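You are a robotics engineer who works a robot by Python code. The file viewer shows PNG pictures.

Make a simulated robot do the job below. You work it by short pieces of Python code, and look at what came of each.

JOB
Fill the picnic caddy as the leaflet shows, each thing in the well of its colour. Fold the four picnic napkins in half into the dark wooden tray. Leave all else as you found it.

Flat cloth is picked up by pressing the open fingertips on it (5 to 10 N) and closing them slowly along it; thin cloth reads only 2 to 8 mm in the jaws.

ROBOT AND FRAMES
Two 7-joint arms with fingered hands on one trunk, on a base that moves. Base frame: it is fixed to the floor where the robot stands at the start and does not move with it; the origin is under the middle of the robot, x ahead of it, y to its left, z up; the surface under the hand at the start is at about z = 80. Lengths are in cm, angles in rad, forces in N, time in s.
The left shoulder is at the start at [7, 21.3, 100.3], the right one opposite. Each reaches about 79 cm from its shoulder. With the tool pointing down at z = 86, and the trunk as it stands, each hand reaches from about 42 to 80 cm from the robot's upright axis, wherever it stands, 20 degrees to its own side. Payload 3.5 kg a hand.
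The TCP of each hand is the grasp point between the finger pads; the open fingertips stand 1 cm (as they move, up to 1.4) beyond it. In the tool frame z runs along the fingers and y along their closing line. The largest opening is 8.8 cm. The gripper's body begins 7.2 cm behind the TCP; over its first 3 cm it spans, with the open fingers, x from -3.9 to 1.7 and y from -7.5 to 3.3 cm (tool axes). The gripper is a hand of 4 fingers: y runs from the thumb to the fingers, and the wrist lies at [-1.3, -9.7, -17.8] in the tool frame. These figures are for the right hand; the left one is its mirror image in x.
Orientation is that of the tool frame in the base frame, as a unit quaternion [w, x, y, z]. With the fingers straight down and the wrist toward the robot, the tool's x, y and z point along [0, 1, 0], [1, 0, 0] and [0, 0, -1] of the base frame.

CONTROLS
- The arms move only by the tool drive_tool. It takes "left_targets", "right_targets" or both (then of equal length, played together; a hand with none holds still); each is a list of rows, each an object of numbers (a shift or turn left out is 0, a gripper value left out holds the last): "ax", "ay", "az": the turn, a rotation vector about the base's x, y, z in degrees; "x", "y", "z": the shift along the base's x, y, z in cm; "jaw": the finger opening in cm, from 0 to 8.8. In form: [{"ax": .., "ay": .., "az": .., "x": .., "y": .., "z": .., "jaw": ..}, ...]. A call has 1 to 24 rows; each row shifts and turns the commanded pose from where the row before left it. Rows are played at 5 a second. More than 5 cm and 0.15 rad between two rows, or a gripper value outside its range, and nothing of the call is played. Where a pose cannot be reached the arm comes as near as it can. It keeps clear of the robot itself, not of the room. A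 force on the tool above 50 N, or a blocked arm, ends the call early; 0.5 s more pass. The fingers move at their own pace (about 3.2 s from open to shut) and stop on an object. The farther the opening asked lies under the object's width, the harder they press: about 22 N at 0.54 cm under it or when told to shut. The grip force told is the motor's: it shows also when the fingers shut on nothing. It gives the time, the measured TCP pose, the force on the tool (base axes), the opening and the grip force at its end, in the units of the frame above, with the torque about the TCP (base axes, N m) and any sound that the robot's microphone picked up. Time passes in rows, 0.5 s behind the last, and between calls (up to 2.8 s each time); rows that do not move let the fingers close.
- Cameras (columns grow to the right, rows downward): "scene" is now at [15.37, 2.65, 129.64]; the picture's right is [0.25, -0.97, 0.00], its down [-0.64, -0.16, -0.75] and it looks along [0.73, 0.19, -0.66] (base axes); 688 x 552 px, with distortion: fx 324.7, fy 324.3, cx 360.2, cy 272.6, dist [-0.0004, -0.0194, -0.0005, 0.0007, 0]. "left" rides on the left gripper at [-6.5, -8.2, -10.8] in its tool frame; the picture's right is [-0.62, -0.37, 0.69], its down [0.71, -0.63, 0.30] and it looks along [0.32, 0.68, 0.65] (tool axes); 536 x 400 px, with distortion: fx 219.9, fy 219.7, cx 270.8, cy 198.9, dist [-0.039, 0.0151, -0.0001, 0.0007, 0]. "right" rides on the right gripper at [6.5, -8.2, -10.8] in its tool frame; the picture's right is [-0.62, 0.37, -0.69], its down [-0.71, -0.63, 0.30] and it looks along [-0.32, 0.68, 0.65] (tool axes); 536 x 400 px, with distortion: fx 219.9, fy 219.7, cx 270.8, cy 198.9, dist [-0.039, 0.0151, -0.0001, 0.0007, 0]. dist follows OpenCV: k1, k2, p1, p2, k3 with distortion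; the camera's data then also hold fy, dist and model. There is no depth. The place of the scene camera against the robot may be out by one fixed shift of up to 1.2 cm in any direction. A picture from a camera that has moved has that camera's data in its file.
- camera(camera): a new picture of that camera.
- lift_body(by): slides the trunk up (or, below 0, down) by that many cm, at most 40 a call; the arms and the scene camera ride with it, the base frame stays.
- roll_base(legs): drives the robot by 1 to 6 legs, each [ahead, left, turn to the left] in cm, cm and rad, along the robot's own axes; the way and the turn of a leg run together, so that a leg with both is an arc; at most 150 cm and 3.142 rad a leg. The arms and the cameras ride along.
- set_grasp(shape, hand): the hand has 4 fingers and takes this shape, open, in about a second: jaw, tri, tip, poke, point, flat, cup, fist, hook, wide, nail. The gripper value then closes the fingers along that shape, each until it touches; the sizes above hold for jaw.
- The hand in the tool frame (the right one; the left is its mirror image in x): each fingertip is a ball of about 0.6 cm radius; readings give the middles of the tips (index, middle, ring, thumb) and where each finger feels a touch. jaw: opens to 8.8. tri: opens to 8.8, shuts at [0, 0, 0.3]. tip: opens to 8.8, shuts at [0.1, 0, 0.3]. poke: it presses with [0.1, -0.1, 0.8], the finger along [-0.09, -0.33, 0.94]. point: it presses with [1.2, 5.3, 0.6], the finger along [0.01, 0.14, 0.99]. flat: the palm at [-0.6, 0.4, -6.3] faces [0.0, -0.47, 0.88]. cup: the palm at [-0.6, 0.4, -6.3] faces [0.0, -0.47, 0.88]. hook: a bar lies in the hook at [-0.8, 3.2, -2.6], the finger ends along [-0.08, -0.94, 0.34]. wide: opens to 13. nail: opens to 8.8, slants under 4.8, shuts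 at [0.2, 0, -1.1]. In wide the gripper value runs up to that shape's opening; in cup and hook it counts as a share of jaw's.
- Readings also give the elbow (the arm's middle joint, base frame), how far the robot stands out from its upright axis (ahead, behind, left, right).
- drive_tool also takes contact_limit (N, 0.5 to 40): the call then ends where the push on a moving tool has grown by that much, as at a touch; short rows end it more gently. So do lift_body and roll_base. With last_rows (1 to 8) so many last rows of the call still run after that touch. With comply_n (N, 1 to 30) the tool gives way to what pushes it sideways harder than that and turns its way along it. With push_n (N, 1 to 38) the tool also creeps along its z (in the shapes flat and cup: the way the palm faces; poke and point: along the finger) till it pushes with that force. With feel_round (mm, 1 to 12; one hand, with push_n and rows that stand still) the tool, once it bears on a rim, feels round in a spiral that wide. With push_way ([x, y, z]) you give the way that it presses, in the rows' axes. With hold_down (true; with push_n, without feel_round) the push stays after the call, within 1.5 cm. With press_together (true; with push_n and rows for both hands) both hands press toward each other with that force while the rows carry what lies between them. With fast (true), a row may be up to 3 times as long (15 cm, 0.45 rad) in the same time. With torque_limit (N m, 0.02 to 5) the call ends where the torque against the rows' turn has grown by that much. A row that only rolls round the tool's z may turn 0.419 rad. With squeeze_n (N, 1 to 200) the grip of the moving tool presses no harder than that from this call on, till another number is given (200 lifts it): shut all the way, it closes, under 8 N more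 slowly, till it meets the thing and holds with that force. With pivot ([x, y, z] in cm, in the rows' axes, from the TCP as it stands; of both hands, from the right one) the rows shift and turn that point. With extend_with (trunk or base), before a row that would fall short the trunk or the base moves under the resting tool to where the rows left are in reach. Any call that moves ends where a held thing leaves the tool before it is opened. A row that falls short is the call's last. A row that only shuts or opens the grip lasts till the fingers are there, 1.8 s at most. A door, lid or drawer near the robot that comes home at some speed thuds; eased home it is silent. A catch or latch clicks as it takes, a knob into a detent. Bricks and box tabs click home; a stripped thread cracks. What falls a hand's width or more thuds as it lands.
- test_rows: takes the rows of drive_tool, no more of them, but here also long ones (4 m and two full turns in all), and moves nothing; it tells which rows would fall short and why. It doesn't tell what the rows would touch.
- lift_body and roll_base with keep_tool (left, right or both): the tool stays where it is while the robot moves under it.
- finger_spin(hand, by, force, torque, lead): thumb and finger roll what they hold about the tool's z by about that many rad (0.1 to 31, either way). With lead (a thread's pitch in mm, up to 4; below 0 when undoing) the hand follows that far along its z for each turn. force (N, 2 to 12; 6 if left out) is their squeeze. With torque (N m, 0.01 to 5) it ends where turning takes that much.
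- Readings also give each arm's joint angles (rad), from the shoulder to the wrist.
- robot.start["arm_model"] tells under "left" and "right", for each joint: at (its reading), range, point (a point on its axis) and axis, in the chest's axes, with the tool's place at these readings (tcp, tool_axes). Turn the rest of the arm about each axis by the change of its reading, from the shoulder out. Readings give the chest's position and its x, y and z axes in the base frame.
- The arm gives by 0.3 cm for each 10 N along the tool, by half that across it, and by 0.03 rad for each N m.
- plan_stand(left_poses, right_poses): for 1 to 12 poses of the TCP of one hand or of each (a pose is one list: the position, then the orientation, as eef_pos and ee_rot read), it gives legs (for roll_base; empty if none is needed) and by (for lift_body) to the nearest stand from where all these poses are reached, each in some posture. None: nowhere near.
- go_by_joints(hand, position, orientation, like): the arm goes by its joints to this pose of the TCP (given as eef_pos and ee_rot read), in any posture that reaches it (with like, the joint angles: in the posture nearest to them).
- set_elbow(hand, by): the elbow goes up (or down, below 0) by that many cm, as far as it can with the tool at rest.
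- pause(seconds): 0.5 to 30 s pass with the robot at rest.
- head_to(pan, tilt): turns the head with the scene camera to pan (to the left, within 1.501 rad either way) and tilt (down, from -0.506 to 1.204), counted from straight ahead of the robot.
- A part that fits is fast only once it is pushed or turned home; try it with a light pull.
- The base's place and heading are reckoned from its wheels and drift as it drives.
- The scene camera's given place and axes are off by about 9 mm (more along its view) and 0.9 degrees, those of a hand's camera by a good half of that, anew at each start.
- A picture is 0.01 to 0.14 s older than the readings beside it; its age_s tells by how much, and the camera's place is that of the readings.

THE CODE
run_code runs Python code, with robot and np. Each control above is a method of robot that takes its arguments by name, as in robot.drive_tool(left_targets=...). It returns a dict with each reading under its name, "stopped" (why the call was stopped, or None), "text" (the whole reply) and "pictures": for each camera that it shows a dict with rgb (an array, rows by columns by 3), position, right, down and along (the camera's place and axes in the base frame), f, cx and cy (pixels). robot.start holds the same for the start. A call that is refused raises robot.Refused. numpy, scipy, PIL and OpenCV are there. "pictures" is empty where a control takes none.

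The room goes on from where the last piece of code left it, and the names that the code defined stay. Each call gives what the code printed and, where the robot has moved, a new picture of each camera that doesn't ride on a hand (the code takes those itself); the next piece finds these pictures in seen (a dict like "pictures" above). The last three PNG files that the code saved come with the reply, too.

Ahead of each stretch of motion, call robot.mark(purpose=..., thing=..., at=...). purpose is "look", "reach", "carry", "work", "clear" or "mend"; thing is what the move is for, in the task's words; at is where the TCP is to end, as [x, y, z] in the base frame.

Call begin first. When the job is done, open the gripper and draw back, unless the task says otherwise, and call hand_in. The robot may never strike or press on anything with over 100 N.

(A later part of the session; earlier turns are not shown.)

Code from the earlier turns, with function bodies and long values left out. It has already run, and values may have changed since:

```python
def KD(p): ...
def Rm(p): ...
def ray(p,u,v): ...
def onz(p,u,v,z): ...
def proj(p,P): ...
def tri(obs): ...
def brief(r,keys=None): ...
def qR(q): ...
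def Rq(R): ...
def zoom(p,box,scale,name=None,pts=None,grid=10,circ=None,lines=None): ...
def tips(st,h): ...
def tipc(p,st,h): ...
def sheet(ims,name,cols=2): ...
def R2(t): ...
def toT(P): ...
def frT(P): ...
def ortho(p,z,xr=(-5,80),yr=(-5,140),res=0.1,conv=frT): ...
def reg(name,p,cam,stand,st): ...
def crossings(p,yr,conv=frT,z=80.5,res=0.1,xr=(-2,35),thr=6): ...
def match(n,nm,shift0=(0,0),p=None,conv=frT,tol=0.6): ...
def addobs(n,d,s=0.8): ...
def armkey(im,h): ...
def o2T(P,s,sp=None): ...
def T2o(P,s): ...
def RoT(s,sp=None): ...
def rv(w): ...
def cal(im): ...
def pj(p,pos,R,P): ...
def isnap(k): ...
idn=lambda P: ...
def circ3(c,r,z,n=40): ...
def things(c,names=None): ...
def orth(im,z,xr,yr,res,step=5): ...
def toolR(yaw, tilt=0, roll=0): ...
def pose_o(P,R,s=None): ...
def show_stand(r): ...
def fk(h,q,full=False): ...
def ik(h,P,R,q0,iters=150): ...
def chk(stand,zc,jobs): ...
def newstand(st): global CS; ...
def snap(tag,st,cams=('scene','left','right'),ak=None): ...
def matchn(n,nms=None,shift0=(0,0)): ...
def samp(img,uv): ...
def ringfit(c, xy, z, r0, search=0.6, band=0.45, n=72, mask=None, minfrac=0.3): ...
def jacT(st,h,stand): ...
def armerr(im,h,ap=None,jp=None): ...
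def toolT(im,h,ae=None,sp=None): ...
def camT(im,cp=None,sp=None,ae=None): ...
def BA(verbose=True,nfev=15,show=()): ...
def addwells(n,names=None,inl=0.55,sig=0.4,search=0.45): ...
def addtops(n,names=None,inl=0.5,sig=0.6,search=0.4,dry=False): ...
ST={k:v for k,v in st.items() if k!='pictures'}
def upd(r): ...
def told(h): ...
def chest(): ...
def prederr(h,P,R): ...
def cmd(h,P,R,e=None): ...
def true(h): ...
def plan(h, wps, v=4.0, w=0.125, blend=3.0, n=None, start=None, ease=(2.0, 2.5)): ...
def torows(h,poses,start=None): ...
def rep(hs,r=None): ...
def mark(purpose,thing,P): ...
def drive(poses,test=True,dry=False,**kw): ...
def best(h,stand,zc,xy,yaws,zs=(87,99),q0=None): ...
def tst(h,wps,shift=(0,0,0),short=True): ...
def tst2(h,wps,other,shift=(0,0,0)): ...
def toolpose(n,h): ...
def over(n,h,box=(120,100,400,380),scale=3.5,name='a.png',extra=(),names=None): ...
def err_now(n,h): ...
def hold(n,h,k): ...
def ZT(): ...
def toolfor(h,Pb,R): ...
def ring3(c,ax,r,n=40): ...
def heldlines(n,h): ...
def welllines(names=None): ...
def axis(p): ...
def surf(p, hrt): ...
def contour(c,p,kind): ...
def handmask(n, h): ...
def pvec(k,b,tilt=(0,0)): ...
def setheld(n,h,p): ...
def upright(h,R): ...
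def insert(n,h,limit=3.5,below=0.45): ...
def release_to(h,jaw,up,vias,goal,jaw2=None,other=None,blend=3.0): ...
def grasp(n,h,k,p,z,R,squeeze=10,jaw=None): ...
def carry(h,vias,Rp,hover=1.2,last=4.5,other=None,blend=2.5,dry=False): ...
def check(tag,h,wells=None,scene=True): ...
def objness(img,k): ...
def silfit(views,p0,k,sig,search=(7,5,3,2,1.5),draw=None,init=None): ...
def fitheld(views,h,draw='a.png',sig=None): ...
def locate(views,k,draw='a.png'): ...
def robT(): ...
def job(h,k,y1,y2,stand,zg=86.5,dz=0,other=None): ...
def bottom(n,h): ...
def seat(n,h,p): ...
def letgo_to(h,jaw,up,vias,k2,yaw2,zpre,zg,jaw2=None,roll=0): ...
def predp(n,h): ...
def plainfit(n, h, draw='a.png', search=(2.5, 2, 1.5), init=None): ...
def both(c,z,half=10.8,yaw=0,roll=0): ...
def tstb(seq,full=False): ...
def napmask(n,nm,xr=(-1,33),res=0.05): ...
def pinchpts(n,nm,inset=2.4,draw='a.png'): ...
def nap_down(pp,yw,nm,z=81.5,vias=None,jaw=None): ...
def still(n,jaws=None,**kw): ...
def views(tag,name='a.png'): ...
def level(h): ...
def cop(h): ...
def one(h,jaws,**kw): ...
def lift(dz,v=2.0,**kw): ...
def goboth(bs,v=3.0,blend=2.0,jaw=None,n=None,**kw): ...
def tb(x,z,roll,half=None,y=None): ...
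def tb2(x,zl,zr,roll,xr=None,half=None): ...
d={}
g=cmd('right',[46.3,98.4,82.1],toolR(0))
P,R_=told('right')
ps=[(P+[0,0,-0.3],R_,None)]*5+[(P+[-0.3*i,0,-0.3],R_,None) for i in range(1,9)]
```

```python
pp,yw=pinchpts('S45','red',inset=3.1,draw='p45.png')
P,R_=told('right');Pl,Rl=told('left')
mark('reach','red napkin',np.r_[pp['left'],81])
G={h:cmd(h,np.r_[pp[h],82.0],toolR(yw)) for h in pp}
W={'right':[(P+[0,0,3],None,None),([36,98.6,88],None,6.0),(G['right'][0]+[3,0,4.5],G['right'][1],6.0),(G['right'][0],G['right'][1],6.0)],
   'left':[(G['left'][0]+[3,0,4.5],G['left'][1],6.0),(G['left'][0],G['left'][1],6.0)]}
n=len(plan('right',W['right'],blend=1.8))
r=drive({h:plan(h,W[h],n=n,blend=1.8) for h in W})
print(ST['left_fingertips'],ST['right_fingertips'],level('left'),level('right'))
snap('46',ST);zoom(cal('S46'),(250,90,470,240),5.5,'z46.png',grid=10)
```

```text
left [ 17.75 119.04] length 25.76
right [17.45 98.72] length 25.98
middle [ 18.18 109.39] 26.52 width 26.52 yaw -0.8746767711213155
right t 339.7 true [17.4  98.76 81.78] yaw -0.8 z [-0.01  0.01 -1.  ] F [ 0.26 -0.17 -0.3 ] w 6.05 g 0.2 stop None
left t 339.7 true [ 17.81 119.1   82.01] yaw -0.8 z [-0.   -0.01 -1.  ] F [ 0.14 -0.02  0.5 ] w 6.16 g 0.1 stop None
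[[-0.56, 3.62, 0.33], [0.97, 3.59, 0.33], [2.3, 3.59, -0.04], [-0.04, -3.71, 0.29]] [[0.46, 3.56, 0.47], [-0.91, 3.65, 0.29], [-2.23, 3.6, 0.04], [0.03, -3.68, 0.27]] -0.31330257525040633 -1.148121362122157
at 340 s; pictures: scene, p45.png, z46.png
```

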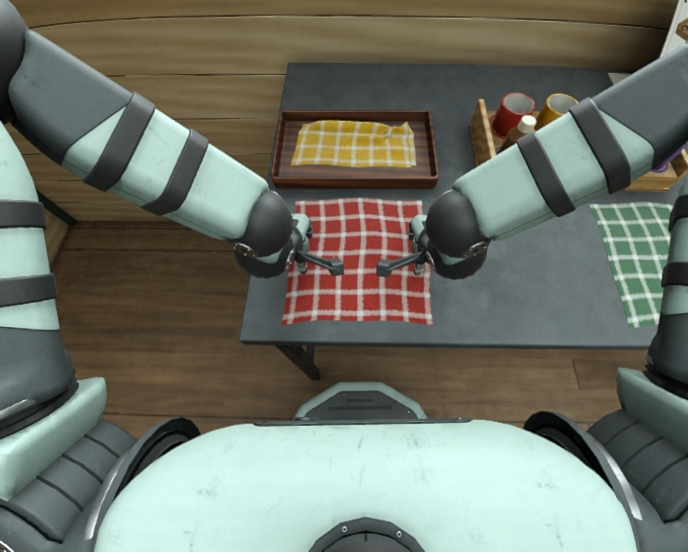

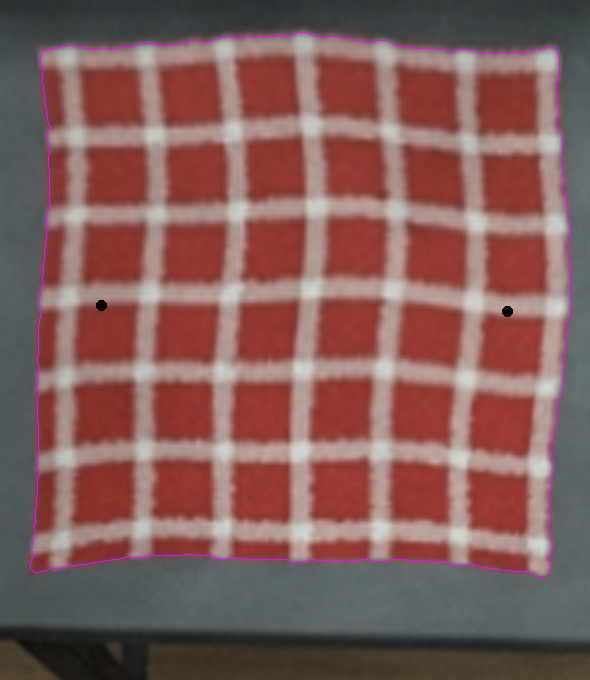

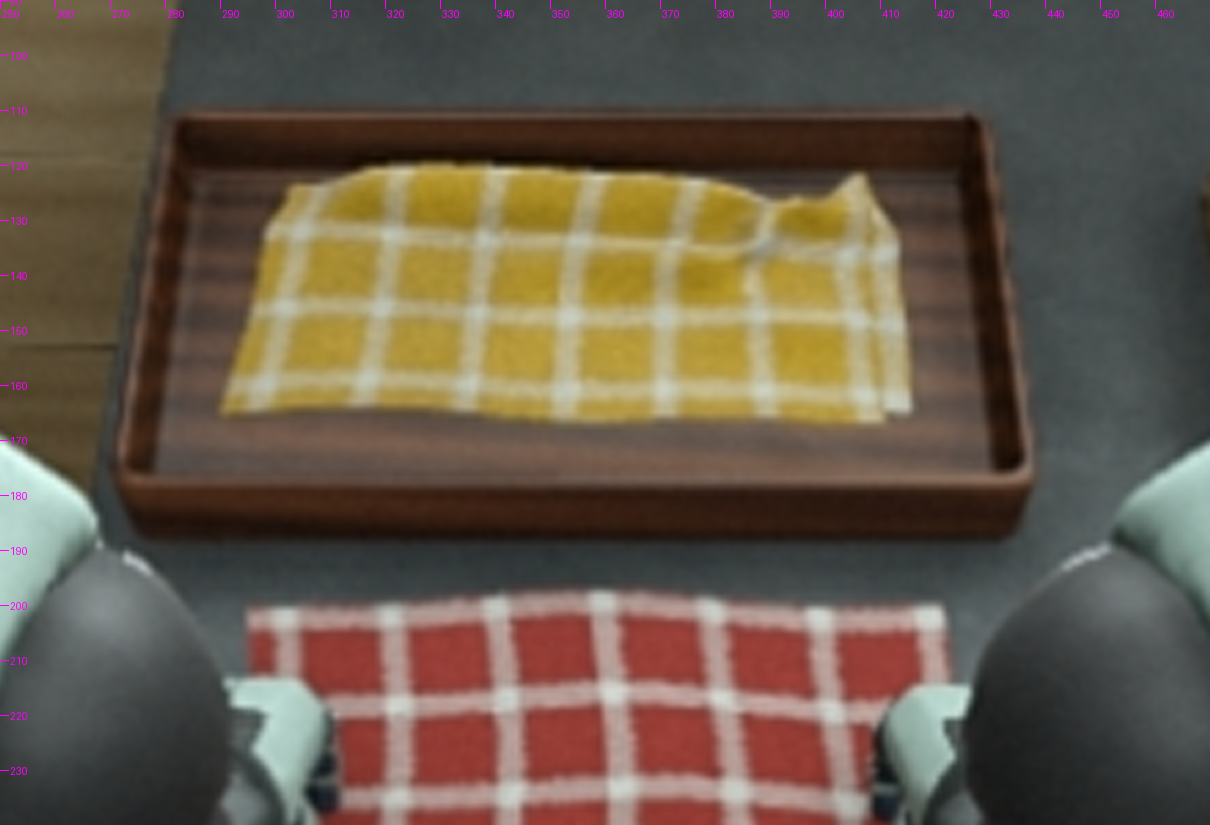

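```python
def pinch(pp,yw,nm,hands=('left','right'),F=8,nclose=11):
    mark('work',nm+' napkin',np.r_[pp[hands[0]],81]);d={}
    for h in hands:
        g=cmd(h,np.r_[pp[h],81.3],toolR(yw,0,level(h)));d[h]=[(g[0],g[1],None)]*7+[(g[0],g[1],0.0)]*nclose
    r=drive(d,push_n=F,squeeze_n=12);print([ST[h+'_fingertips'] for h in hands]);return r
r=pinch(pp,yw,'red')
if r['stopped'] is None: r=lift(4.0,v=1.2)
views('47','v47.png')
```

```text
['stopped in row 8 (right hand): the held thing left the tool; the commanded pose is now the measured one']
left t 344.1 true [ 17.83 118.94  80.92] yaw -0.8 z [ 0.01  0.   -1.  ] F [0.39 0.31 0.4 ] w 2.16 g 12.1 stop stopped in row 8 (right hand): the held thing left the tool; the commanded pose is now the measured one
right t 344.1 true [17.6  98.82 81.  ] yaw -1.1 z [ 0.02 -0.   -1.  ] F [ 3.12 -0.08  3.8 ] w 1.22 g 0.1 stop stopped in row 8 (right hand): the held thing left the tool; the commanded pose is now the measured one
[[[-0.43, 0.49, 0.0], [0.87, 1.73, 0.17], [2.32, 1.22, -0.03], [-0.05, -0.82, -0.12]], [[0.54, 0.37, 0.37], [-0.94, 0.56, 0.26], [-2.32, 0.12, 0.06], [-0.02, -2.3, 0.27]]]
at 345 s; pictures: scene, v47.png
```

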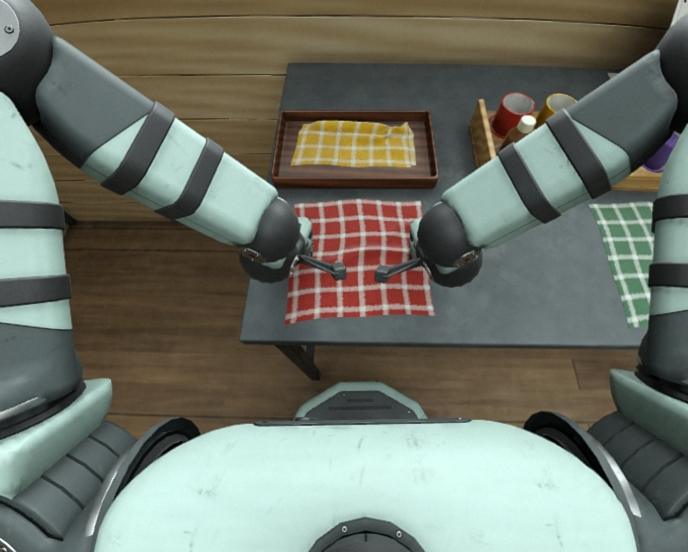

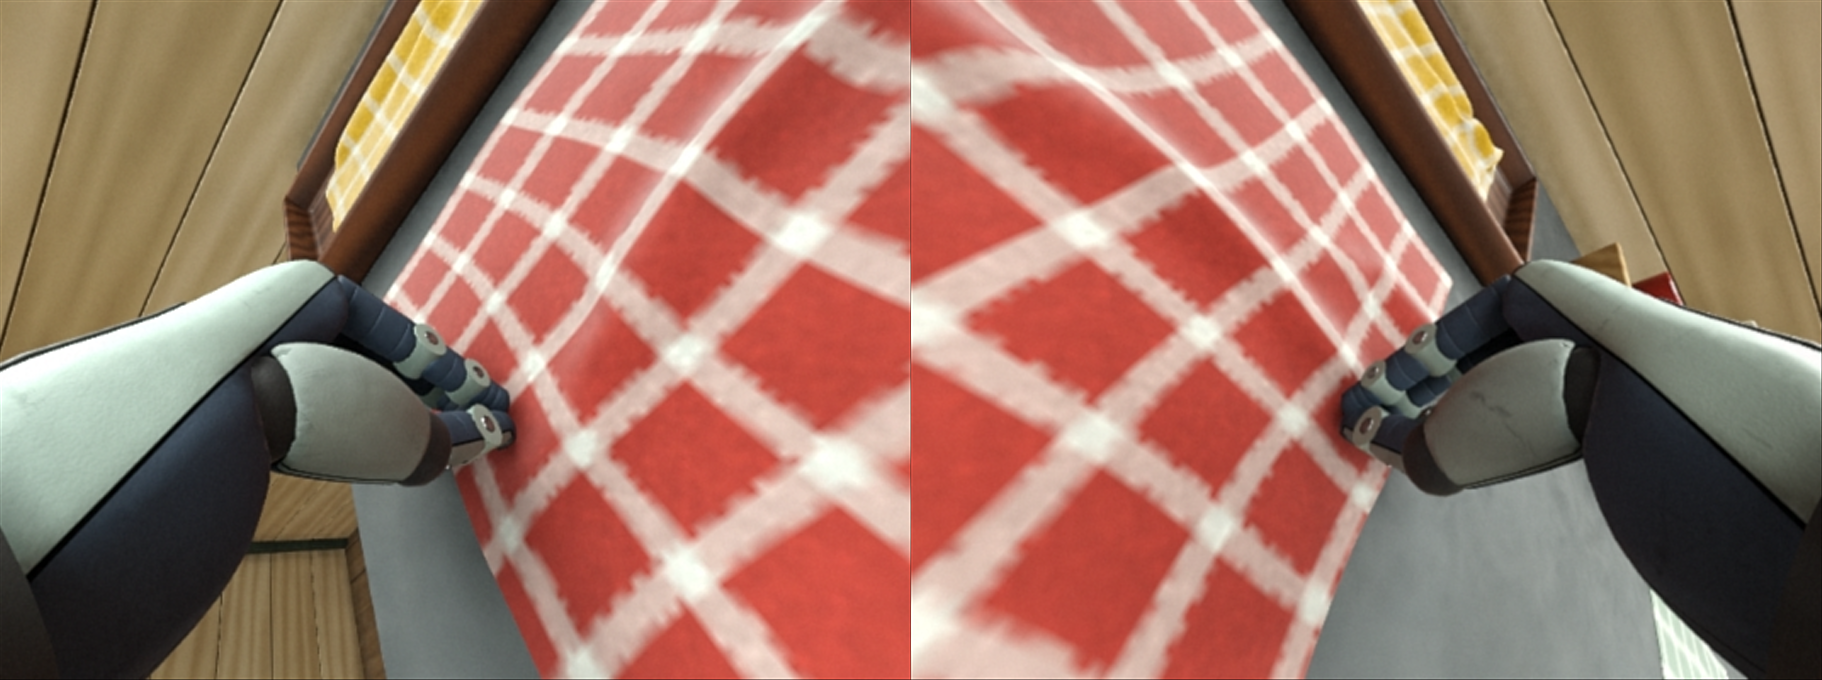

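```python
r=robot.camera(camera='left')
print(r['text'])
snap('48',ST)
sheet([zoom(cal('L48'),(130,60,430,330),3,grid=0),zoom(cal('R48'),(106,60,406,330),3,grid=0)],'v48.png')
orth('S48',80.2,(-2,36),(90,128),0.05).save('o48.png')
```

```text
taken
at 345 s; pictures: v48.png, o48.png
```

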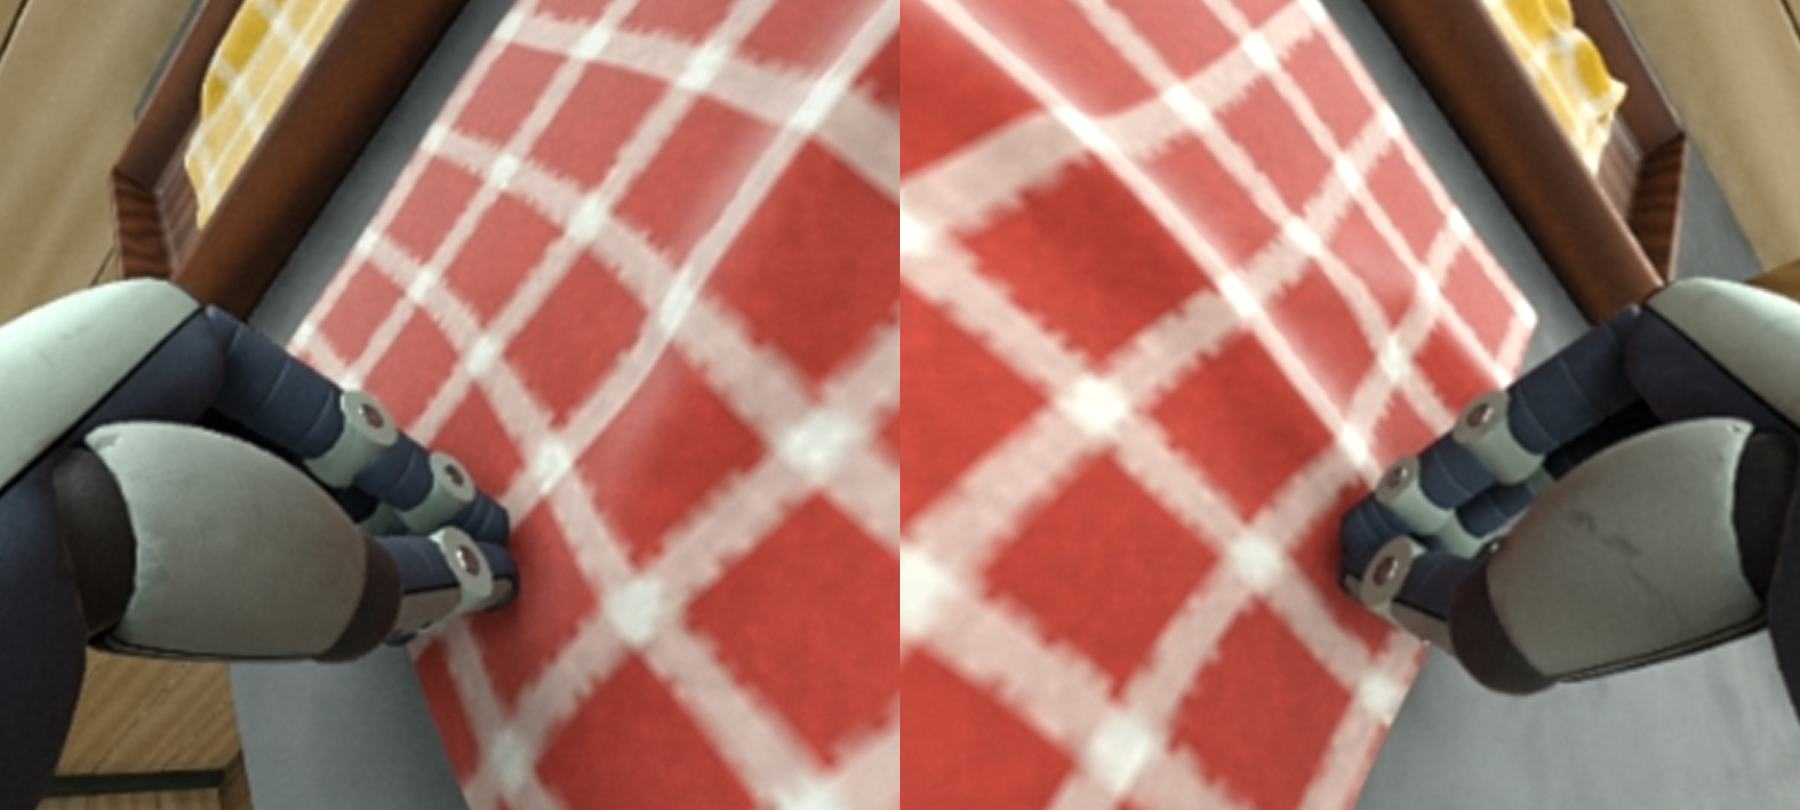

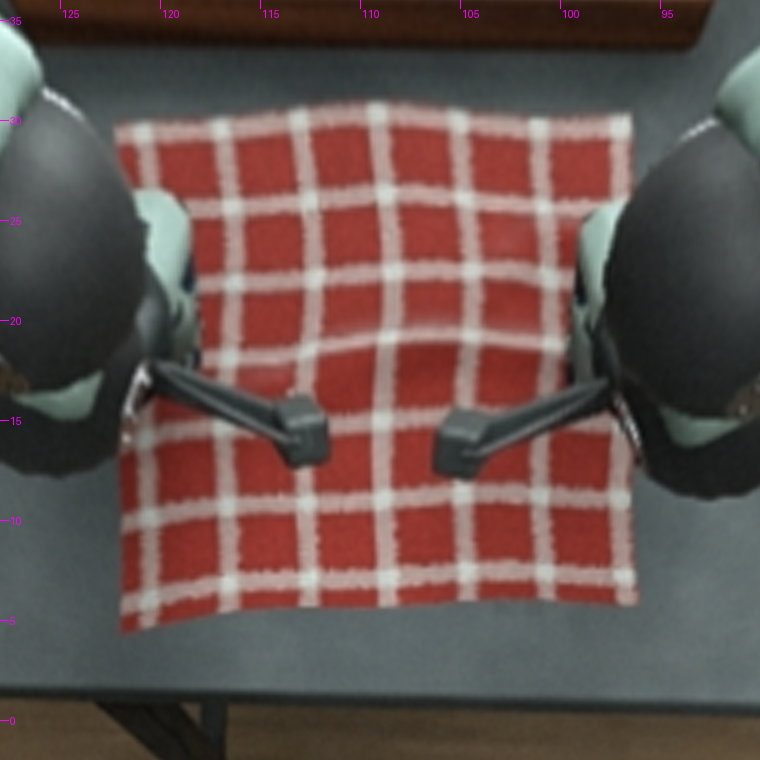

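```python
pp={'left':np.array([17.4,119.0]),'right':np.array([17.8,98.75])};yw=-1.0
mark('mend','red napkin',np.r_[pp['left'],81])
d={}
for h in pp:
    g=cmd(h,np.r_[pp[h],81.9],toolR(yw));d[h]=[(g[0],g[1],None),(g[0],g[1],6.0),(g[0],g[1],6.0),(g[0],g[1],6.0)]
r=drive(d,squeeze_n=200)
print([ST[h+'_fingertips'] for h in pp],[level(h) for h in pp])
```

```text
left t 347.8 true [ 17.18 118.94  81.88] yaw -1.3 z [ 0.  0. -1.] F [ 0.23 -0.45  0.3 ] w 6.01 g 0.1 stop None
right t 347.8 true [17.47 98.73 81.76] yaw -1.0 z [ 0. -0. -1.] F [ 0.33 -0.25 -0.4 ] w 6.05 g 0.0 stop None
[[[-0.56, 3.64, 0.28], [0.88, 3.56, 0.22], [2.39, 3.63, 0.07], [-0.04, -3.73, 0.29]], [[0.48, 3.58, 0.25], [-0.95, 3.55, 0.34], [-2.43, 3.59, 0.02], [0.03, -3.68, 0.26]]] [np.float64(0.21886412323715335), np.float64(-0.41913349161620583)]
at 348 s; pictures: scene
```

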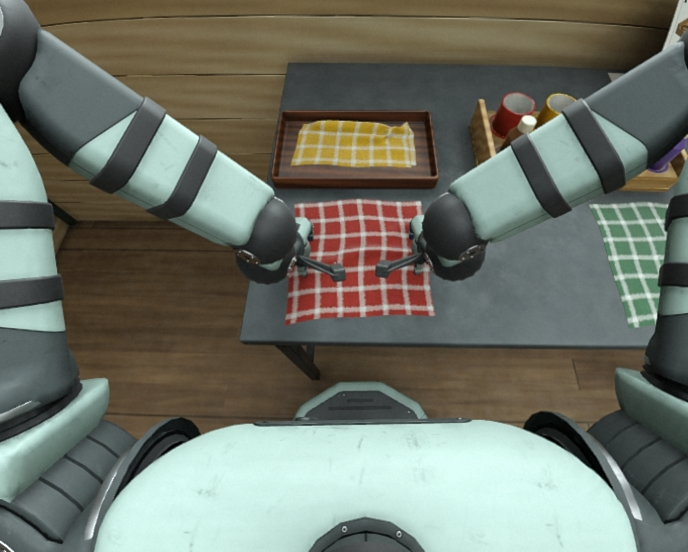

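```python
def press(pp,yw,nm,hands=('left','right'),F=8,n=7,z=81.2,dl=None):
    mark('work',nm+' napkin',np.r_[pp[hands[0]],81]);d={}
    for h in hands:
        g=cmd(h,np.r_[pp[h],z],toolR(yw,0,level(h)+(dl or {}).get(h,0)));d[h]=[(g[0],g[1],None)]*n
    r=drive(d,push_n=F);print([(ST[h+'_fingertips'],cop(h),ST.get(h+'_touch')) for h in hands]);return r
r=press(pp,yw,'red');print(r['text'])
```

```text
left t 349.8 true [ 17.41 119.04  81.04] yaw -0.6 z [ 0.01 -0.   -1.  ] F [-2.43  0.5   9.4 ] w 5.9 g 0.1 stop None
right t 349.8 true [17.8  98.77 80.97] yaw -1.0 z [ 0.01 -0.   -1.  ] F [-0.21 -0.55  5.7 ] w 5.83 g 0.1 stop None
[([[-0.56, 3.64, 0.28], [0.98, 3.45, 0.32], [2.39, 3.63, 0.07], [0.01, -3.6, 0.18]], (-9.4, 2.99), [None, [0.97, 2.87, -0.5], None, None]), ([[0.48, 3.58, 0.25], [-0.95, 3.55, 0.34], [-2.43, 3.59, 0.02], [-0.01, -3.61, 0.12]], (-5.7, 3.46), [[0.64, 3.39, 0.3], [-0.71, 3.35, 0.39], None, [0.09, -2.93, 0.18]])]
time: 349.8
left_eef_pos: [125.64, 88.19, 81.25]
left_ee_rot: [0.006, 0.902, 0.431, 0.005]
left_contact_force: [-1.6, 1.9, 9.4]
left_mean force: [-0.6, 1.25, 8.78]
left_ft_torque: [-0.09, -0.29, 0.08]
left_grip_width: 5.9
left_gripper_force: 0.1
left_shape: jaw
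left_fingertips: [[-0.56, 3.64, 0.28], [0.98, 3.45, 0.32], [2.39, 3.63, 0.07], [0.01, -3.6, 0.18]]
left_joint angles: [2.192, 0.127, 0.717, 2.327, 0.887, 0.583, 0.415]
left_elbow: [126.3, 104.49, 123.7]
right_eef_pos: [113.26, 72.08, 81.05]
right_ee_rot: [0.006, 0.905, 0.426, 0.003]
right_contact_force: [-0.5, -0.3, 5.7]
right_mean force: [-0.03, -0.95, 7.64]
right_ft_torque: [-0.14, -0.14, 0.01]
right_grip_width: 5.83
right_gripper_force: 0.1
right_shape: jaw
right_fingertips: [[0.48, 3.58, 0.25], [-0.95, 3.55, 0.34], [-2.43, 3.59, 0.02], [-0.01, -3.61, 0.12]]
right_joint angles: [2.103, 0.208, 0.819, 2.314, 1.045, 0.59, 0.449]
right_elbow: [97.29, 65.71, 121.51]
left joints allow a turn about the tool's z of: [3.491, -0.873]
right joints allow a turn about the tool's z of: [1.047, -3.491]
trunk travel left (down, up): [-64.6, 19.4]
robot x, y, heading: [86.59, 105.96, -0.656]
stands out: [48.0, 26.0, 31.0, 33.0]
chest position: [86.68, 105.99, 108.31]
chest axes: [[0.7887, -0.6148, -0.001], [0.6148, 0.7887, 0.0001], [0.0008, -0.0007, 1.0]]
head pan, tilt: [0.002, 1.119]
at 350 s; pictures: scene
```

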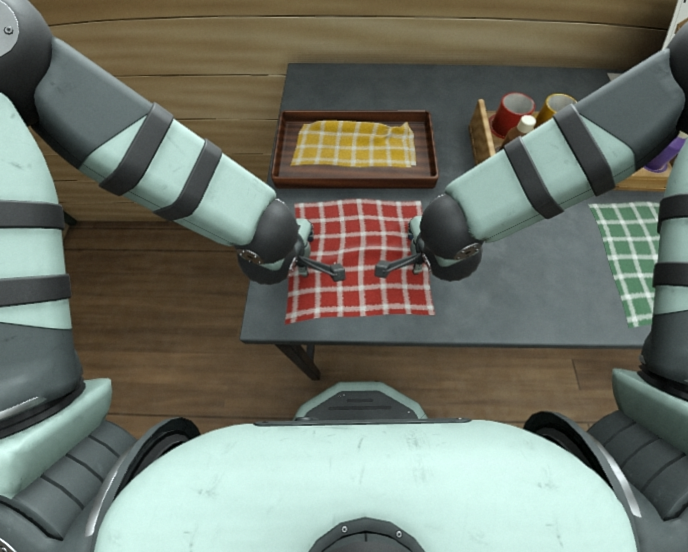

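```python
def press(pp,yw,nm,hands=('left','right'),F=8,n=7,z=81.2,roll=-3.0):
    mark('work',nm+' napkin',np.r_[pp[hands[0]],81]);d={}
    for h in hands:
        zz=true(h)[0][2] if z is None else z
        g=cmd(h,np.r_[pp[h],zz],toolR(yw,0,roll[h] if isinstance(roll,dict) else roll));d[h]=[(g[0],g[1],None)]*n
    r=drive(d,push_n=F)
    for h in hands: print(h,ST[h+'_fingertips'],cop(h),[t is not None for t in ST[h+'_touch']] if h+'_touch' in r else None)
    return r
r=press(pp,yw,'red',n=5,z=None,roll={'left':-3.5,'right':-3.3})
```

```text
left t 351.1 true [ 17.4  118.98  81.08] yaw -1.2 z [ 0.04 -0.01 -1.  ] F [1.16 0.15 8.6 ] w 5.9 g 0.0 stop None
right t 351.1 true [17.8  98.78 81.12] yaw -1.0 z [ 0.05  0.   -1.  ] F [0.74 0.84 6.3 ] w 5.9 g 0.0 stop None
left [[-0.56, 3.64, 0.28], [0.89, 3.64, 0.34], [2.39, 3.63, 0.07], [0.01, -3.6, 0.18]] (-8.5, -3.86) None
right [[0.48, 3.58, 0.25], [-0.88, 3.61, 0.42], [-2.43, 3.59, 0.02], [0.0, -3.69, 0.12]] (-6.2, -4.63) None
at 351 s; pictures: scene
```

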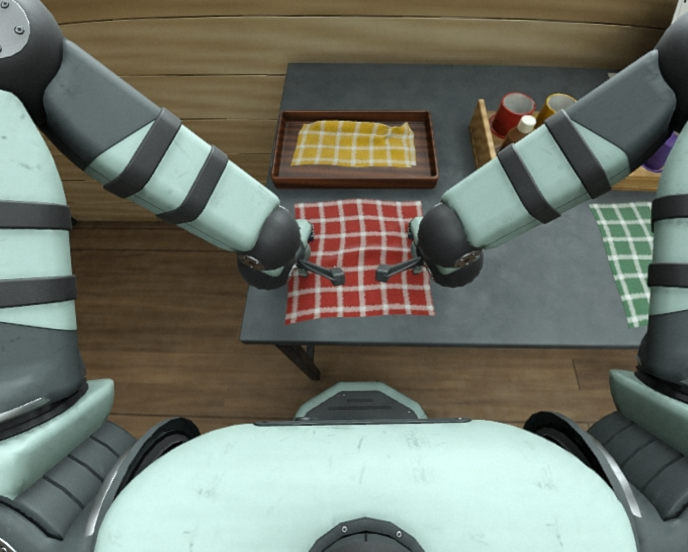

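```python
def arol(h):
    R_=true(h)[1];return round(float(-np.degrees(np.arcsin(R_[2,1]))),2)
print([arol(h) for h in pp])
r=press(pp,yw,'red',n=4,z=None,F=10,roll={'left':-1.65,'right':-1.75});print([arol(h) for h in pp],r['left_mean force'],r['right_mean force'])
```

```text
[-2.19, -2.77]
left t 352.4 true [ 17.48 118.94  81.13] yaw -0.8 z [ 0.03  0.   -1.  ] F [ 2.44  0.14 11.4 ] w 6.34 g 0.1 stop None
right t 352.4 true [17.89 98.81 81.08] yaw -1.1 z [ 0.03 -0.   -1.  ] F [ 1.94  0.77 12.2 ] w 6.23 g 0.0 stop None
left [[-0.56, 3.64, 0.28], [0.89, 3.64, 0.34], [2.39, 3.63, 0.07], [0.15, -3.71, 0.32]] (-11.3, -4.44) None
right [[0.48, 3.58, 0.25], [-0.88, 3.61, 0.42], [-2.43, 3.59, 0.02], [-0.01, -3.7, 0.33]] (-12.1, -4.3) None
[-1.76, -1.85] [1.59, -1.07, 10.7] [1.41, -0.16, 9.76]
at 352 s; pictures: scene
```

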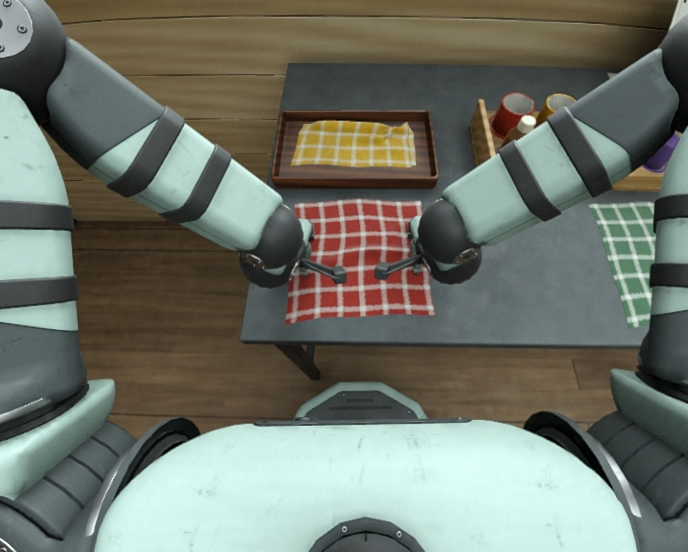

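```python
r=press(pp,yw,'red',n=3,z=None,F=10,roll={'left':-0.6,'right':-0.7});print([arol(h) for h in pp],r['left_mean force'],r['right_mean force'])
def vw(tag,f=None,box=(130,60,430,330)):
    snap(tag,ST);b=box
    sheet([zoom(cal('L'+tag),b,3,grid=0),zoom(cal('R'+tag),(536-b[2],b[1],536-b[0],b[3]),3,grid=0)],f or 'v%s.png'%tag)
vw('49')
```

```text
left t 353.5 true [ 17.42 119.02  81.05] yaw -0.9 z [ 0.01  0.   -1.  ] F [ 2.1   0.89 10.6 ] w 6.16 g 0.1 stop None
right t 353.5 true [17.71 98.76 80.98] yaw -0.8 z [ 0.01  0.   -1.  ] F [0.64 0.64 9.2 ] w 5.62 g 0.0 stop None
left [[-0.56, 3.64, 0.28], [0.89, 3.64, 0.34], [2.39, 3.63, 0.07], [-0.05, -3.7, 0.3]] (-10.5, -2.58) None
right [[0.53, 3.37, 0.32], [-0.92, 3.54, 0.23], [-2.45, 3.58, -0.05], [0.16, -3.68, 0.19]] (-9.2, -3.69) None
[-0.64, -0.72] [1.64, -1.3, 8.46] [0.5, 0.81, 8.25]
at 354 s; pictures: scene, v49.png
```

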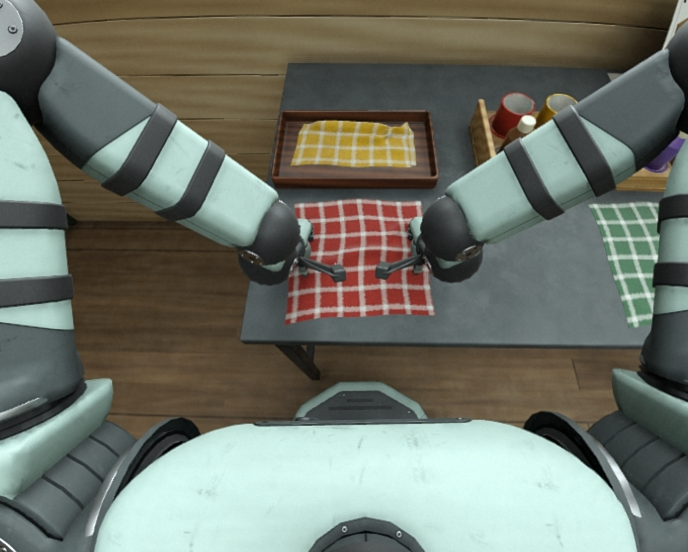

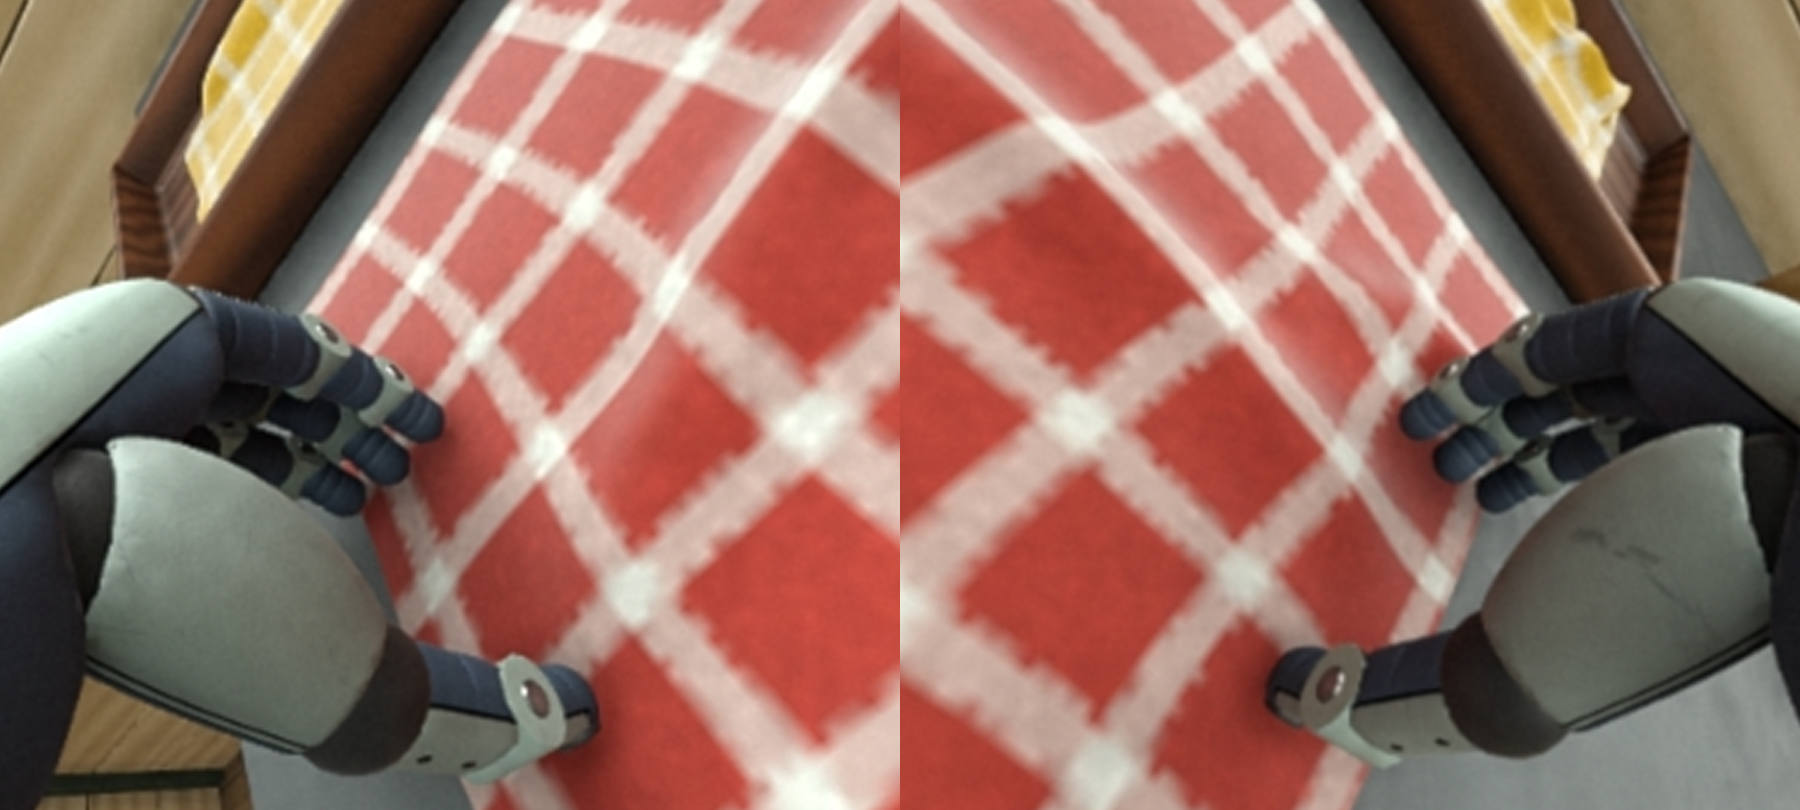

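```python
mark('work','red napkin',np.r_[pp['left'],81])
r=still(0,[5.4,4.8,4.2,3.6,3.6],squeeze_n=200)
for h in pp: print(ST[h+'_fingertips'],cop(h))
vw('50')
```

```text
left t 357.0 true [ 17.62 119.02  81.01] yaw -1.0 z [ 0.03  0.   -1.  ] F [ 4.62 -1.32  7.9 ] w 2.56 g 1.1 stop None
right t 357.0 true [17.84 98.6  80.94] yaw -0.8 z [ 0.02 -0.   -1.  ] F [-0.52 -0.15  8.9 ] w 3.64 g 10.3 stop None
['left_fingertips: [[-0.37, 1.79, 0.4], [0.9, 2.23, 0.42], [2.3, 1.47, -0.01], [-0.04, -1.35, 0.06]]', 'right_fingertips: [[0.49, 2.37, 0.26], [-0.88, 2.51, 0.34], [-2.3, 2.25, 0.09], [0.04, -2.01, 0.14]]']
[[-0.37, 1.79, 0.4], [0.9, 2.23, 0.42], [2.3, 1.47, -0.01], [-0.04, -1.35, 0.06]] (-7.7, 2.53)
[[0.49, 2.37, 0.26], [-0.88, 2.51, 0.34], [-2.3, 2.25, 0.09], [0.04, -2.01, 0.14]] (-8.9, -2.5)
at 357 s; pictures: scene, v50.png
```

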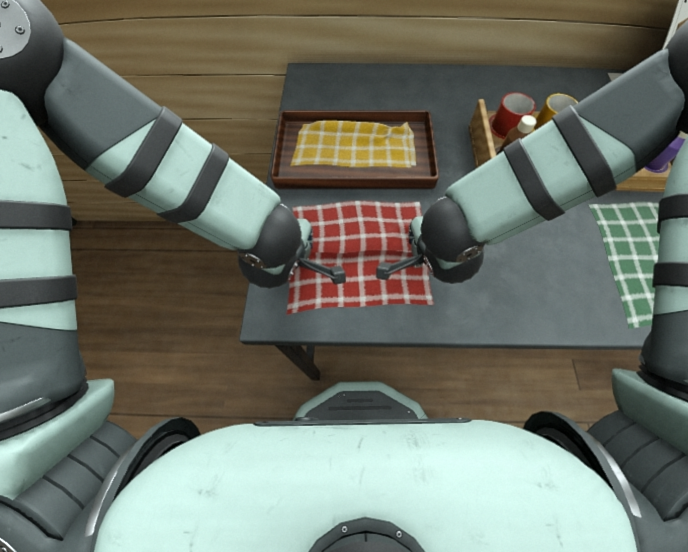

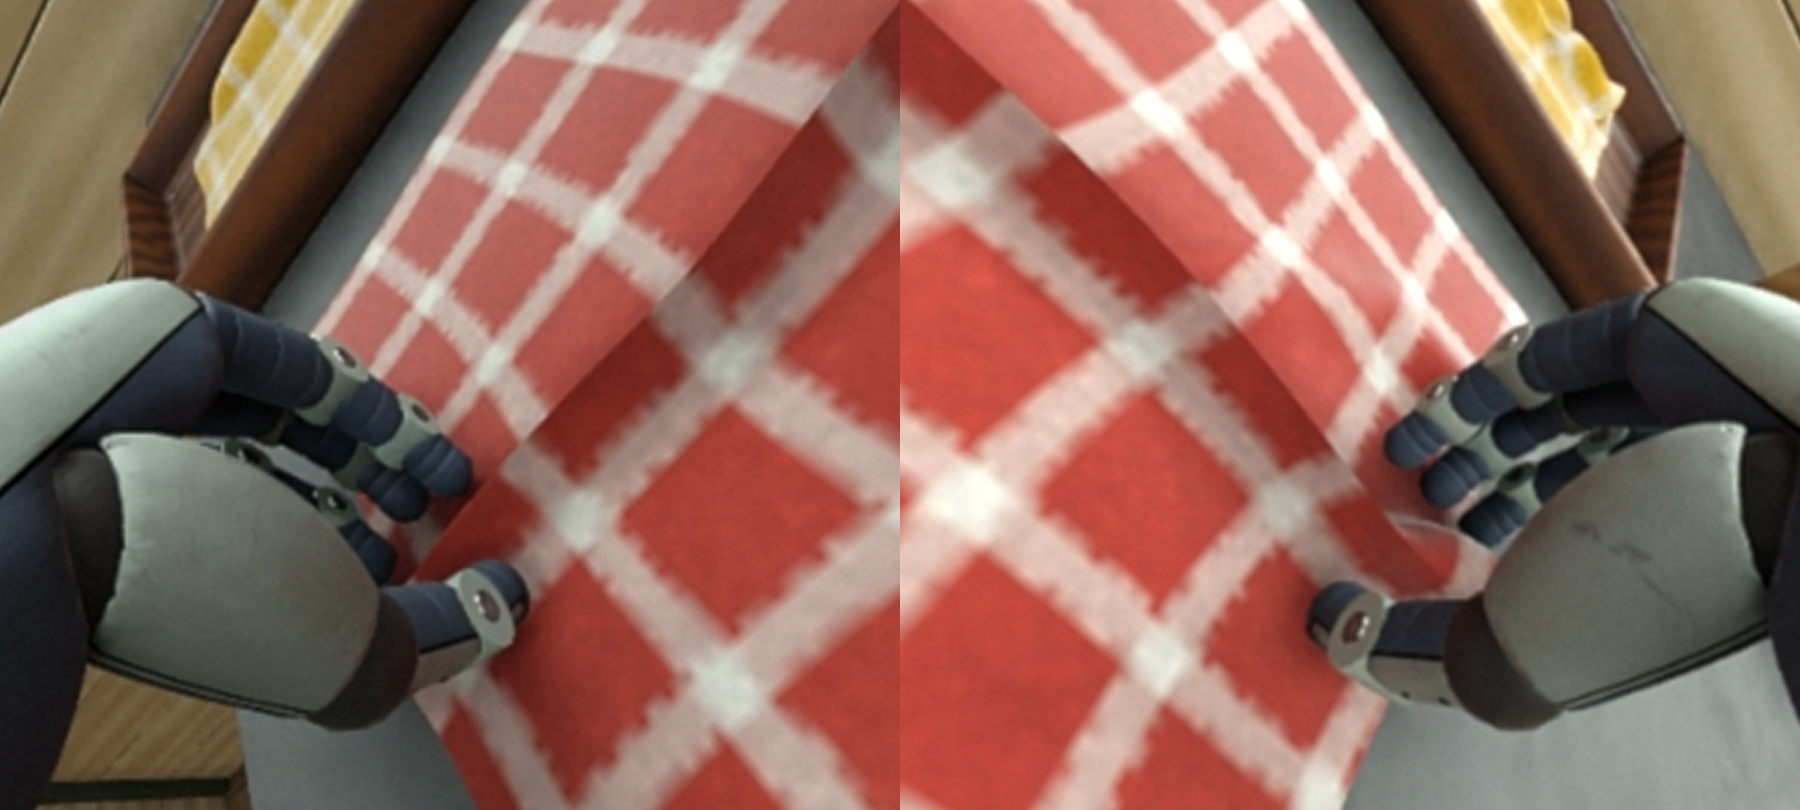

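```python
r=still(0,[2.4,1.6,0,0,0],squeeze_n=18)
for h in pp: print(ST[h+'_fingertips'],cop(h))
vw('51')
```

```text
left t 359.1 true [ 17.48 119.04  81.08] yaw -0.9 z [ 0.03 -0.   -1.  ] F [-0.25 -0.33  4.6 ] w 0.0 g 0.1 stop stopped in row 5 (left hand): the held thing left the tool; the commanded pose is now the measured one
right t 359.1 true [17.89 98.68 80.92] yaw -0.6 z [ 0.03 -0.   -1.  ] F [0.97 0.39 1.7 ] w 1.01 g 17.8 stop stopped in row 5 (left hand): the held thing left the tool; the commanded pose is now the measured one
['left_fingertips: [[-0.6, 0.58, 0.42], [0.97, 1.65, 0.25], [2.36, 0.18, 0.12], [-0.01, -0.24, 0.21]]', 'right_fingertips: [[0.58, 1.14, 0.3], [-1.0, 1.1, 0.33], [-2.28, 0.77, 0.04], [0.15, 0.04, -0.2]]']
[[-0.6, 0.58, 0.42], [0.97, 1.65, 0.25], [2.36, 0.18, 0.12], [-0.01, -0.24, 0.21]] (-4.6, -0.61)
[[0.58, 1.14, 0.3], [-1.0, 1.1, 0.33], [-2.28, 0.77, 0.04], [0.15, 0.04, -0.2]] (-1.7, -0.2)
at 359 s; pictures: scene, v51.png
```

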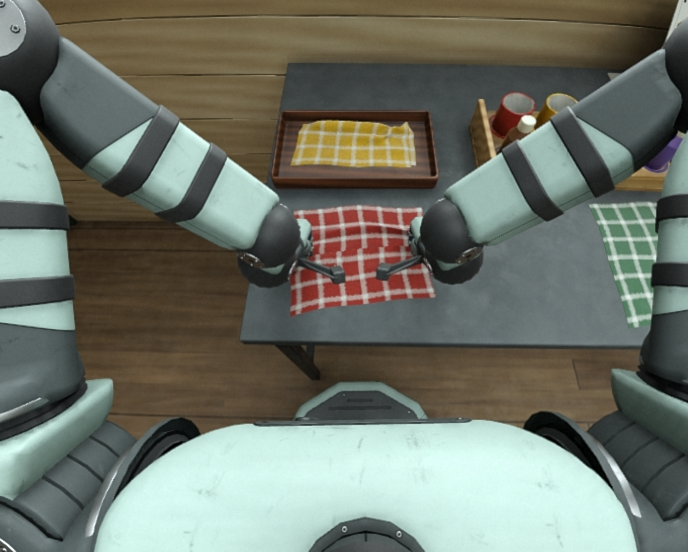

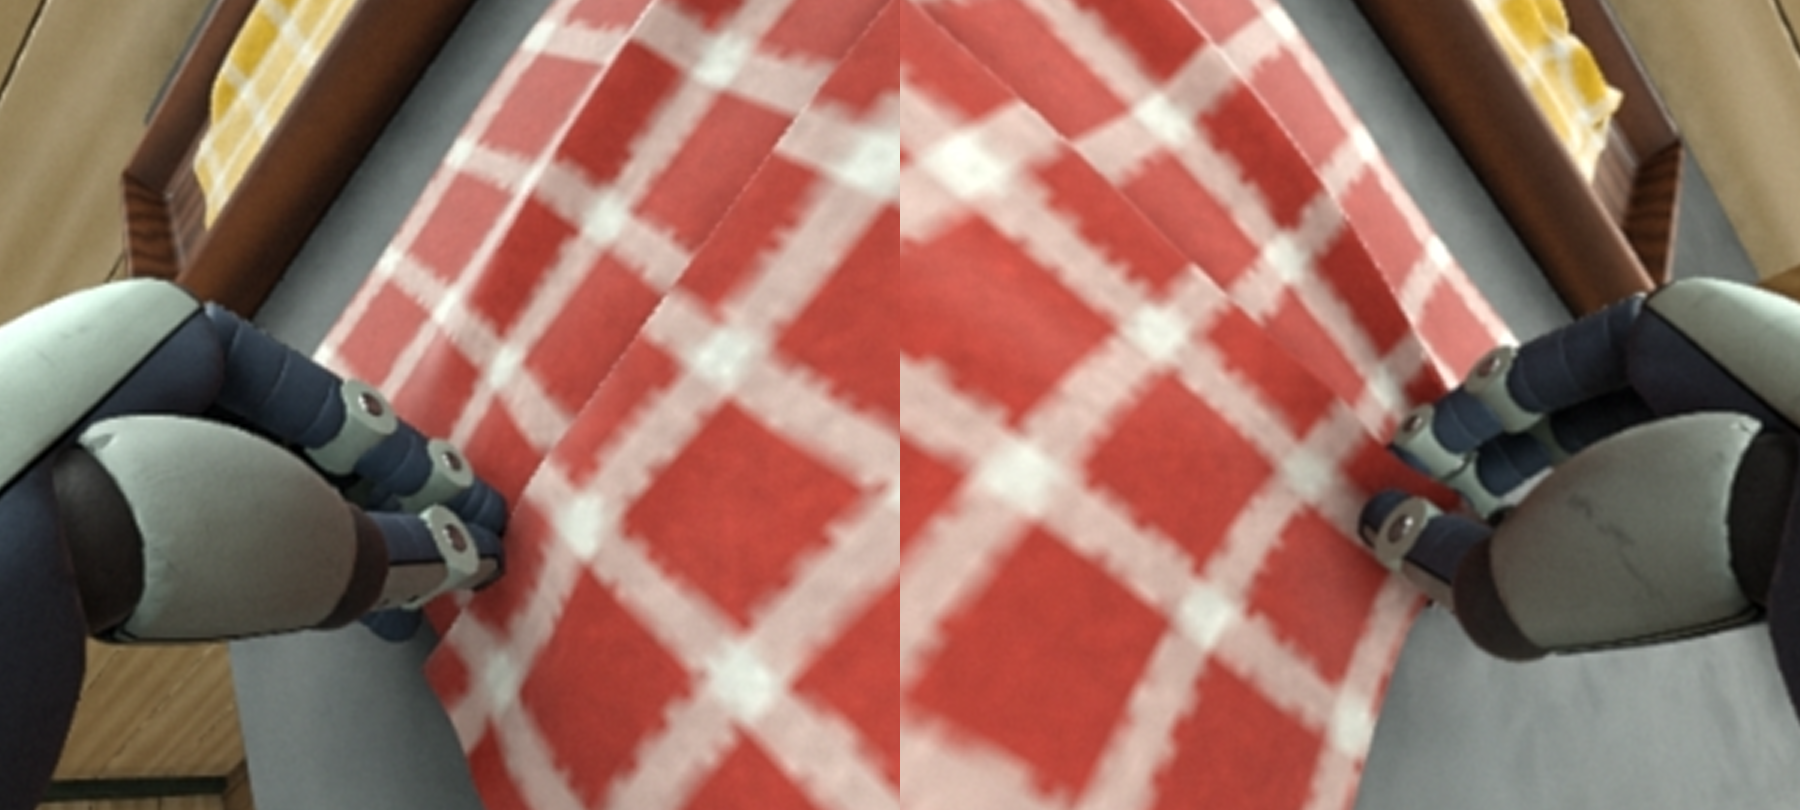

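```python
snap('52',ST)
sheet([zoom(cal('L52'),(210,170,350,330),6,grid=0),zoom(cal('R52'),(200,160,340,320),6,grid=0)],'v52.png')
orth('S52',80.2,(-2,36),(90,128),0.05).save('o52.png')
```

```text
at 359 s; pictures: v52.png, o52.png
```

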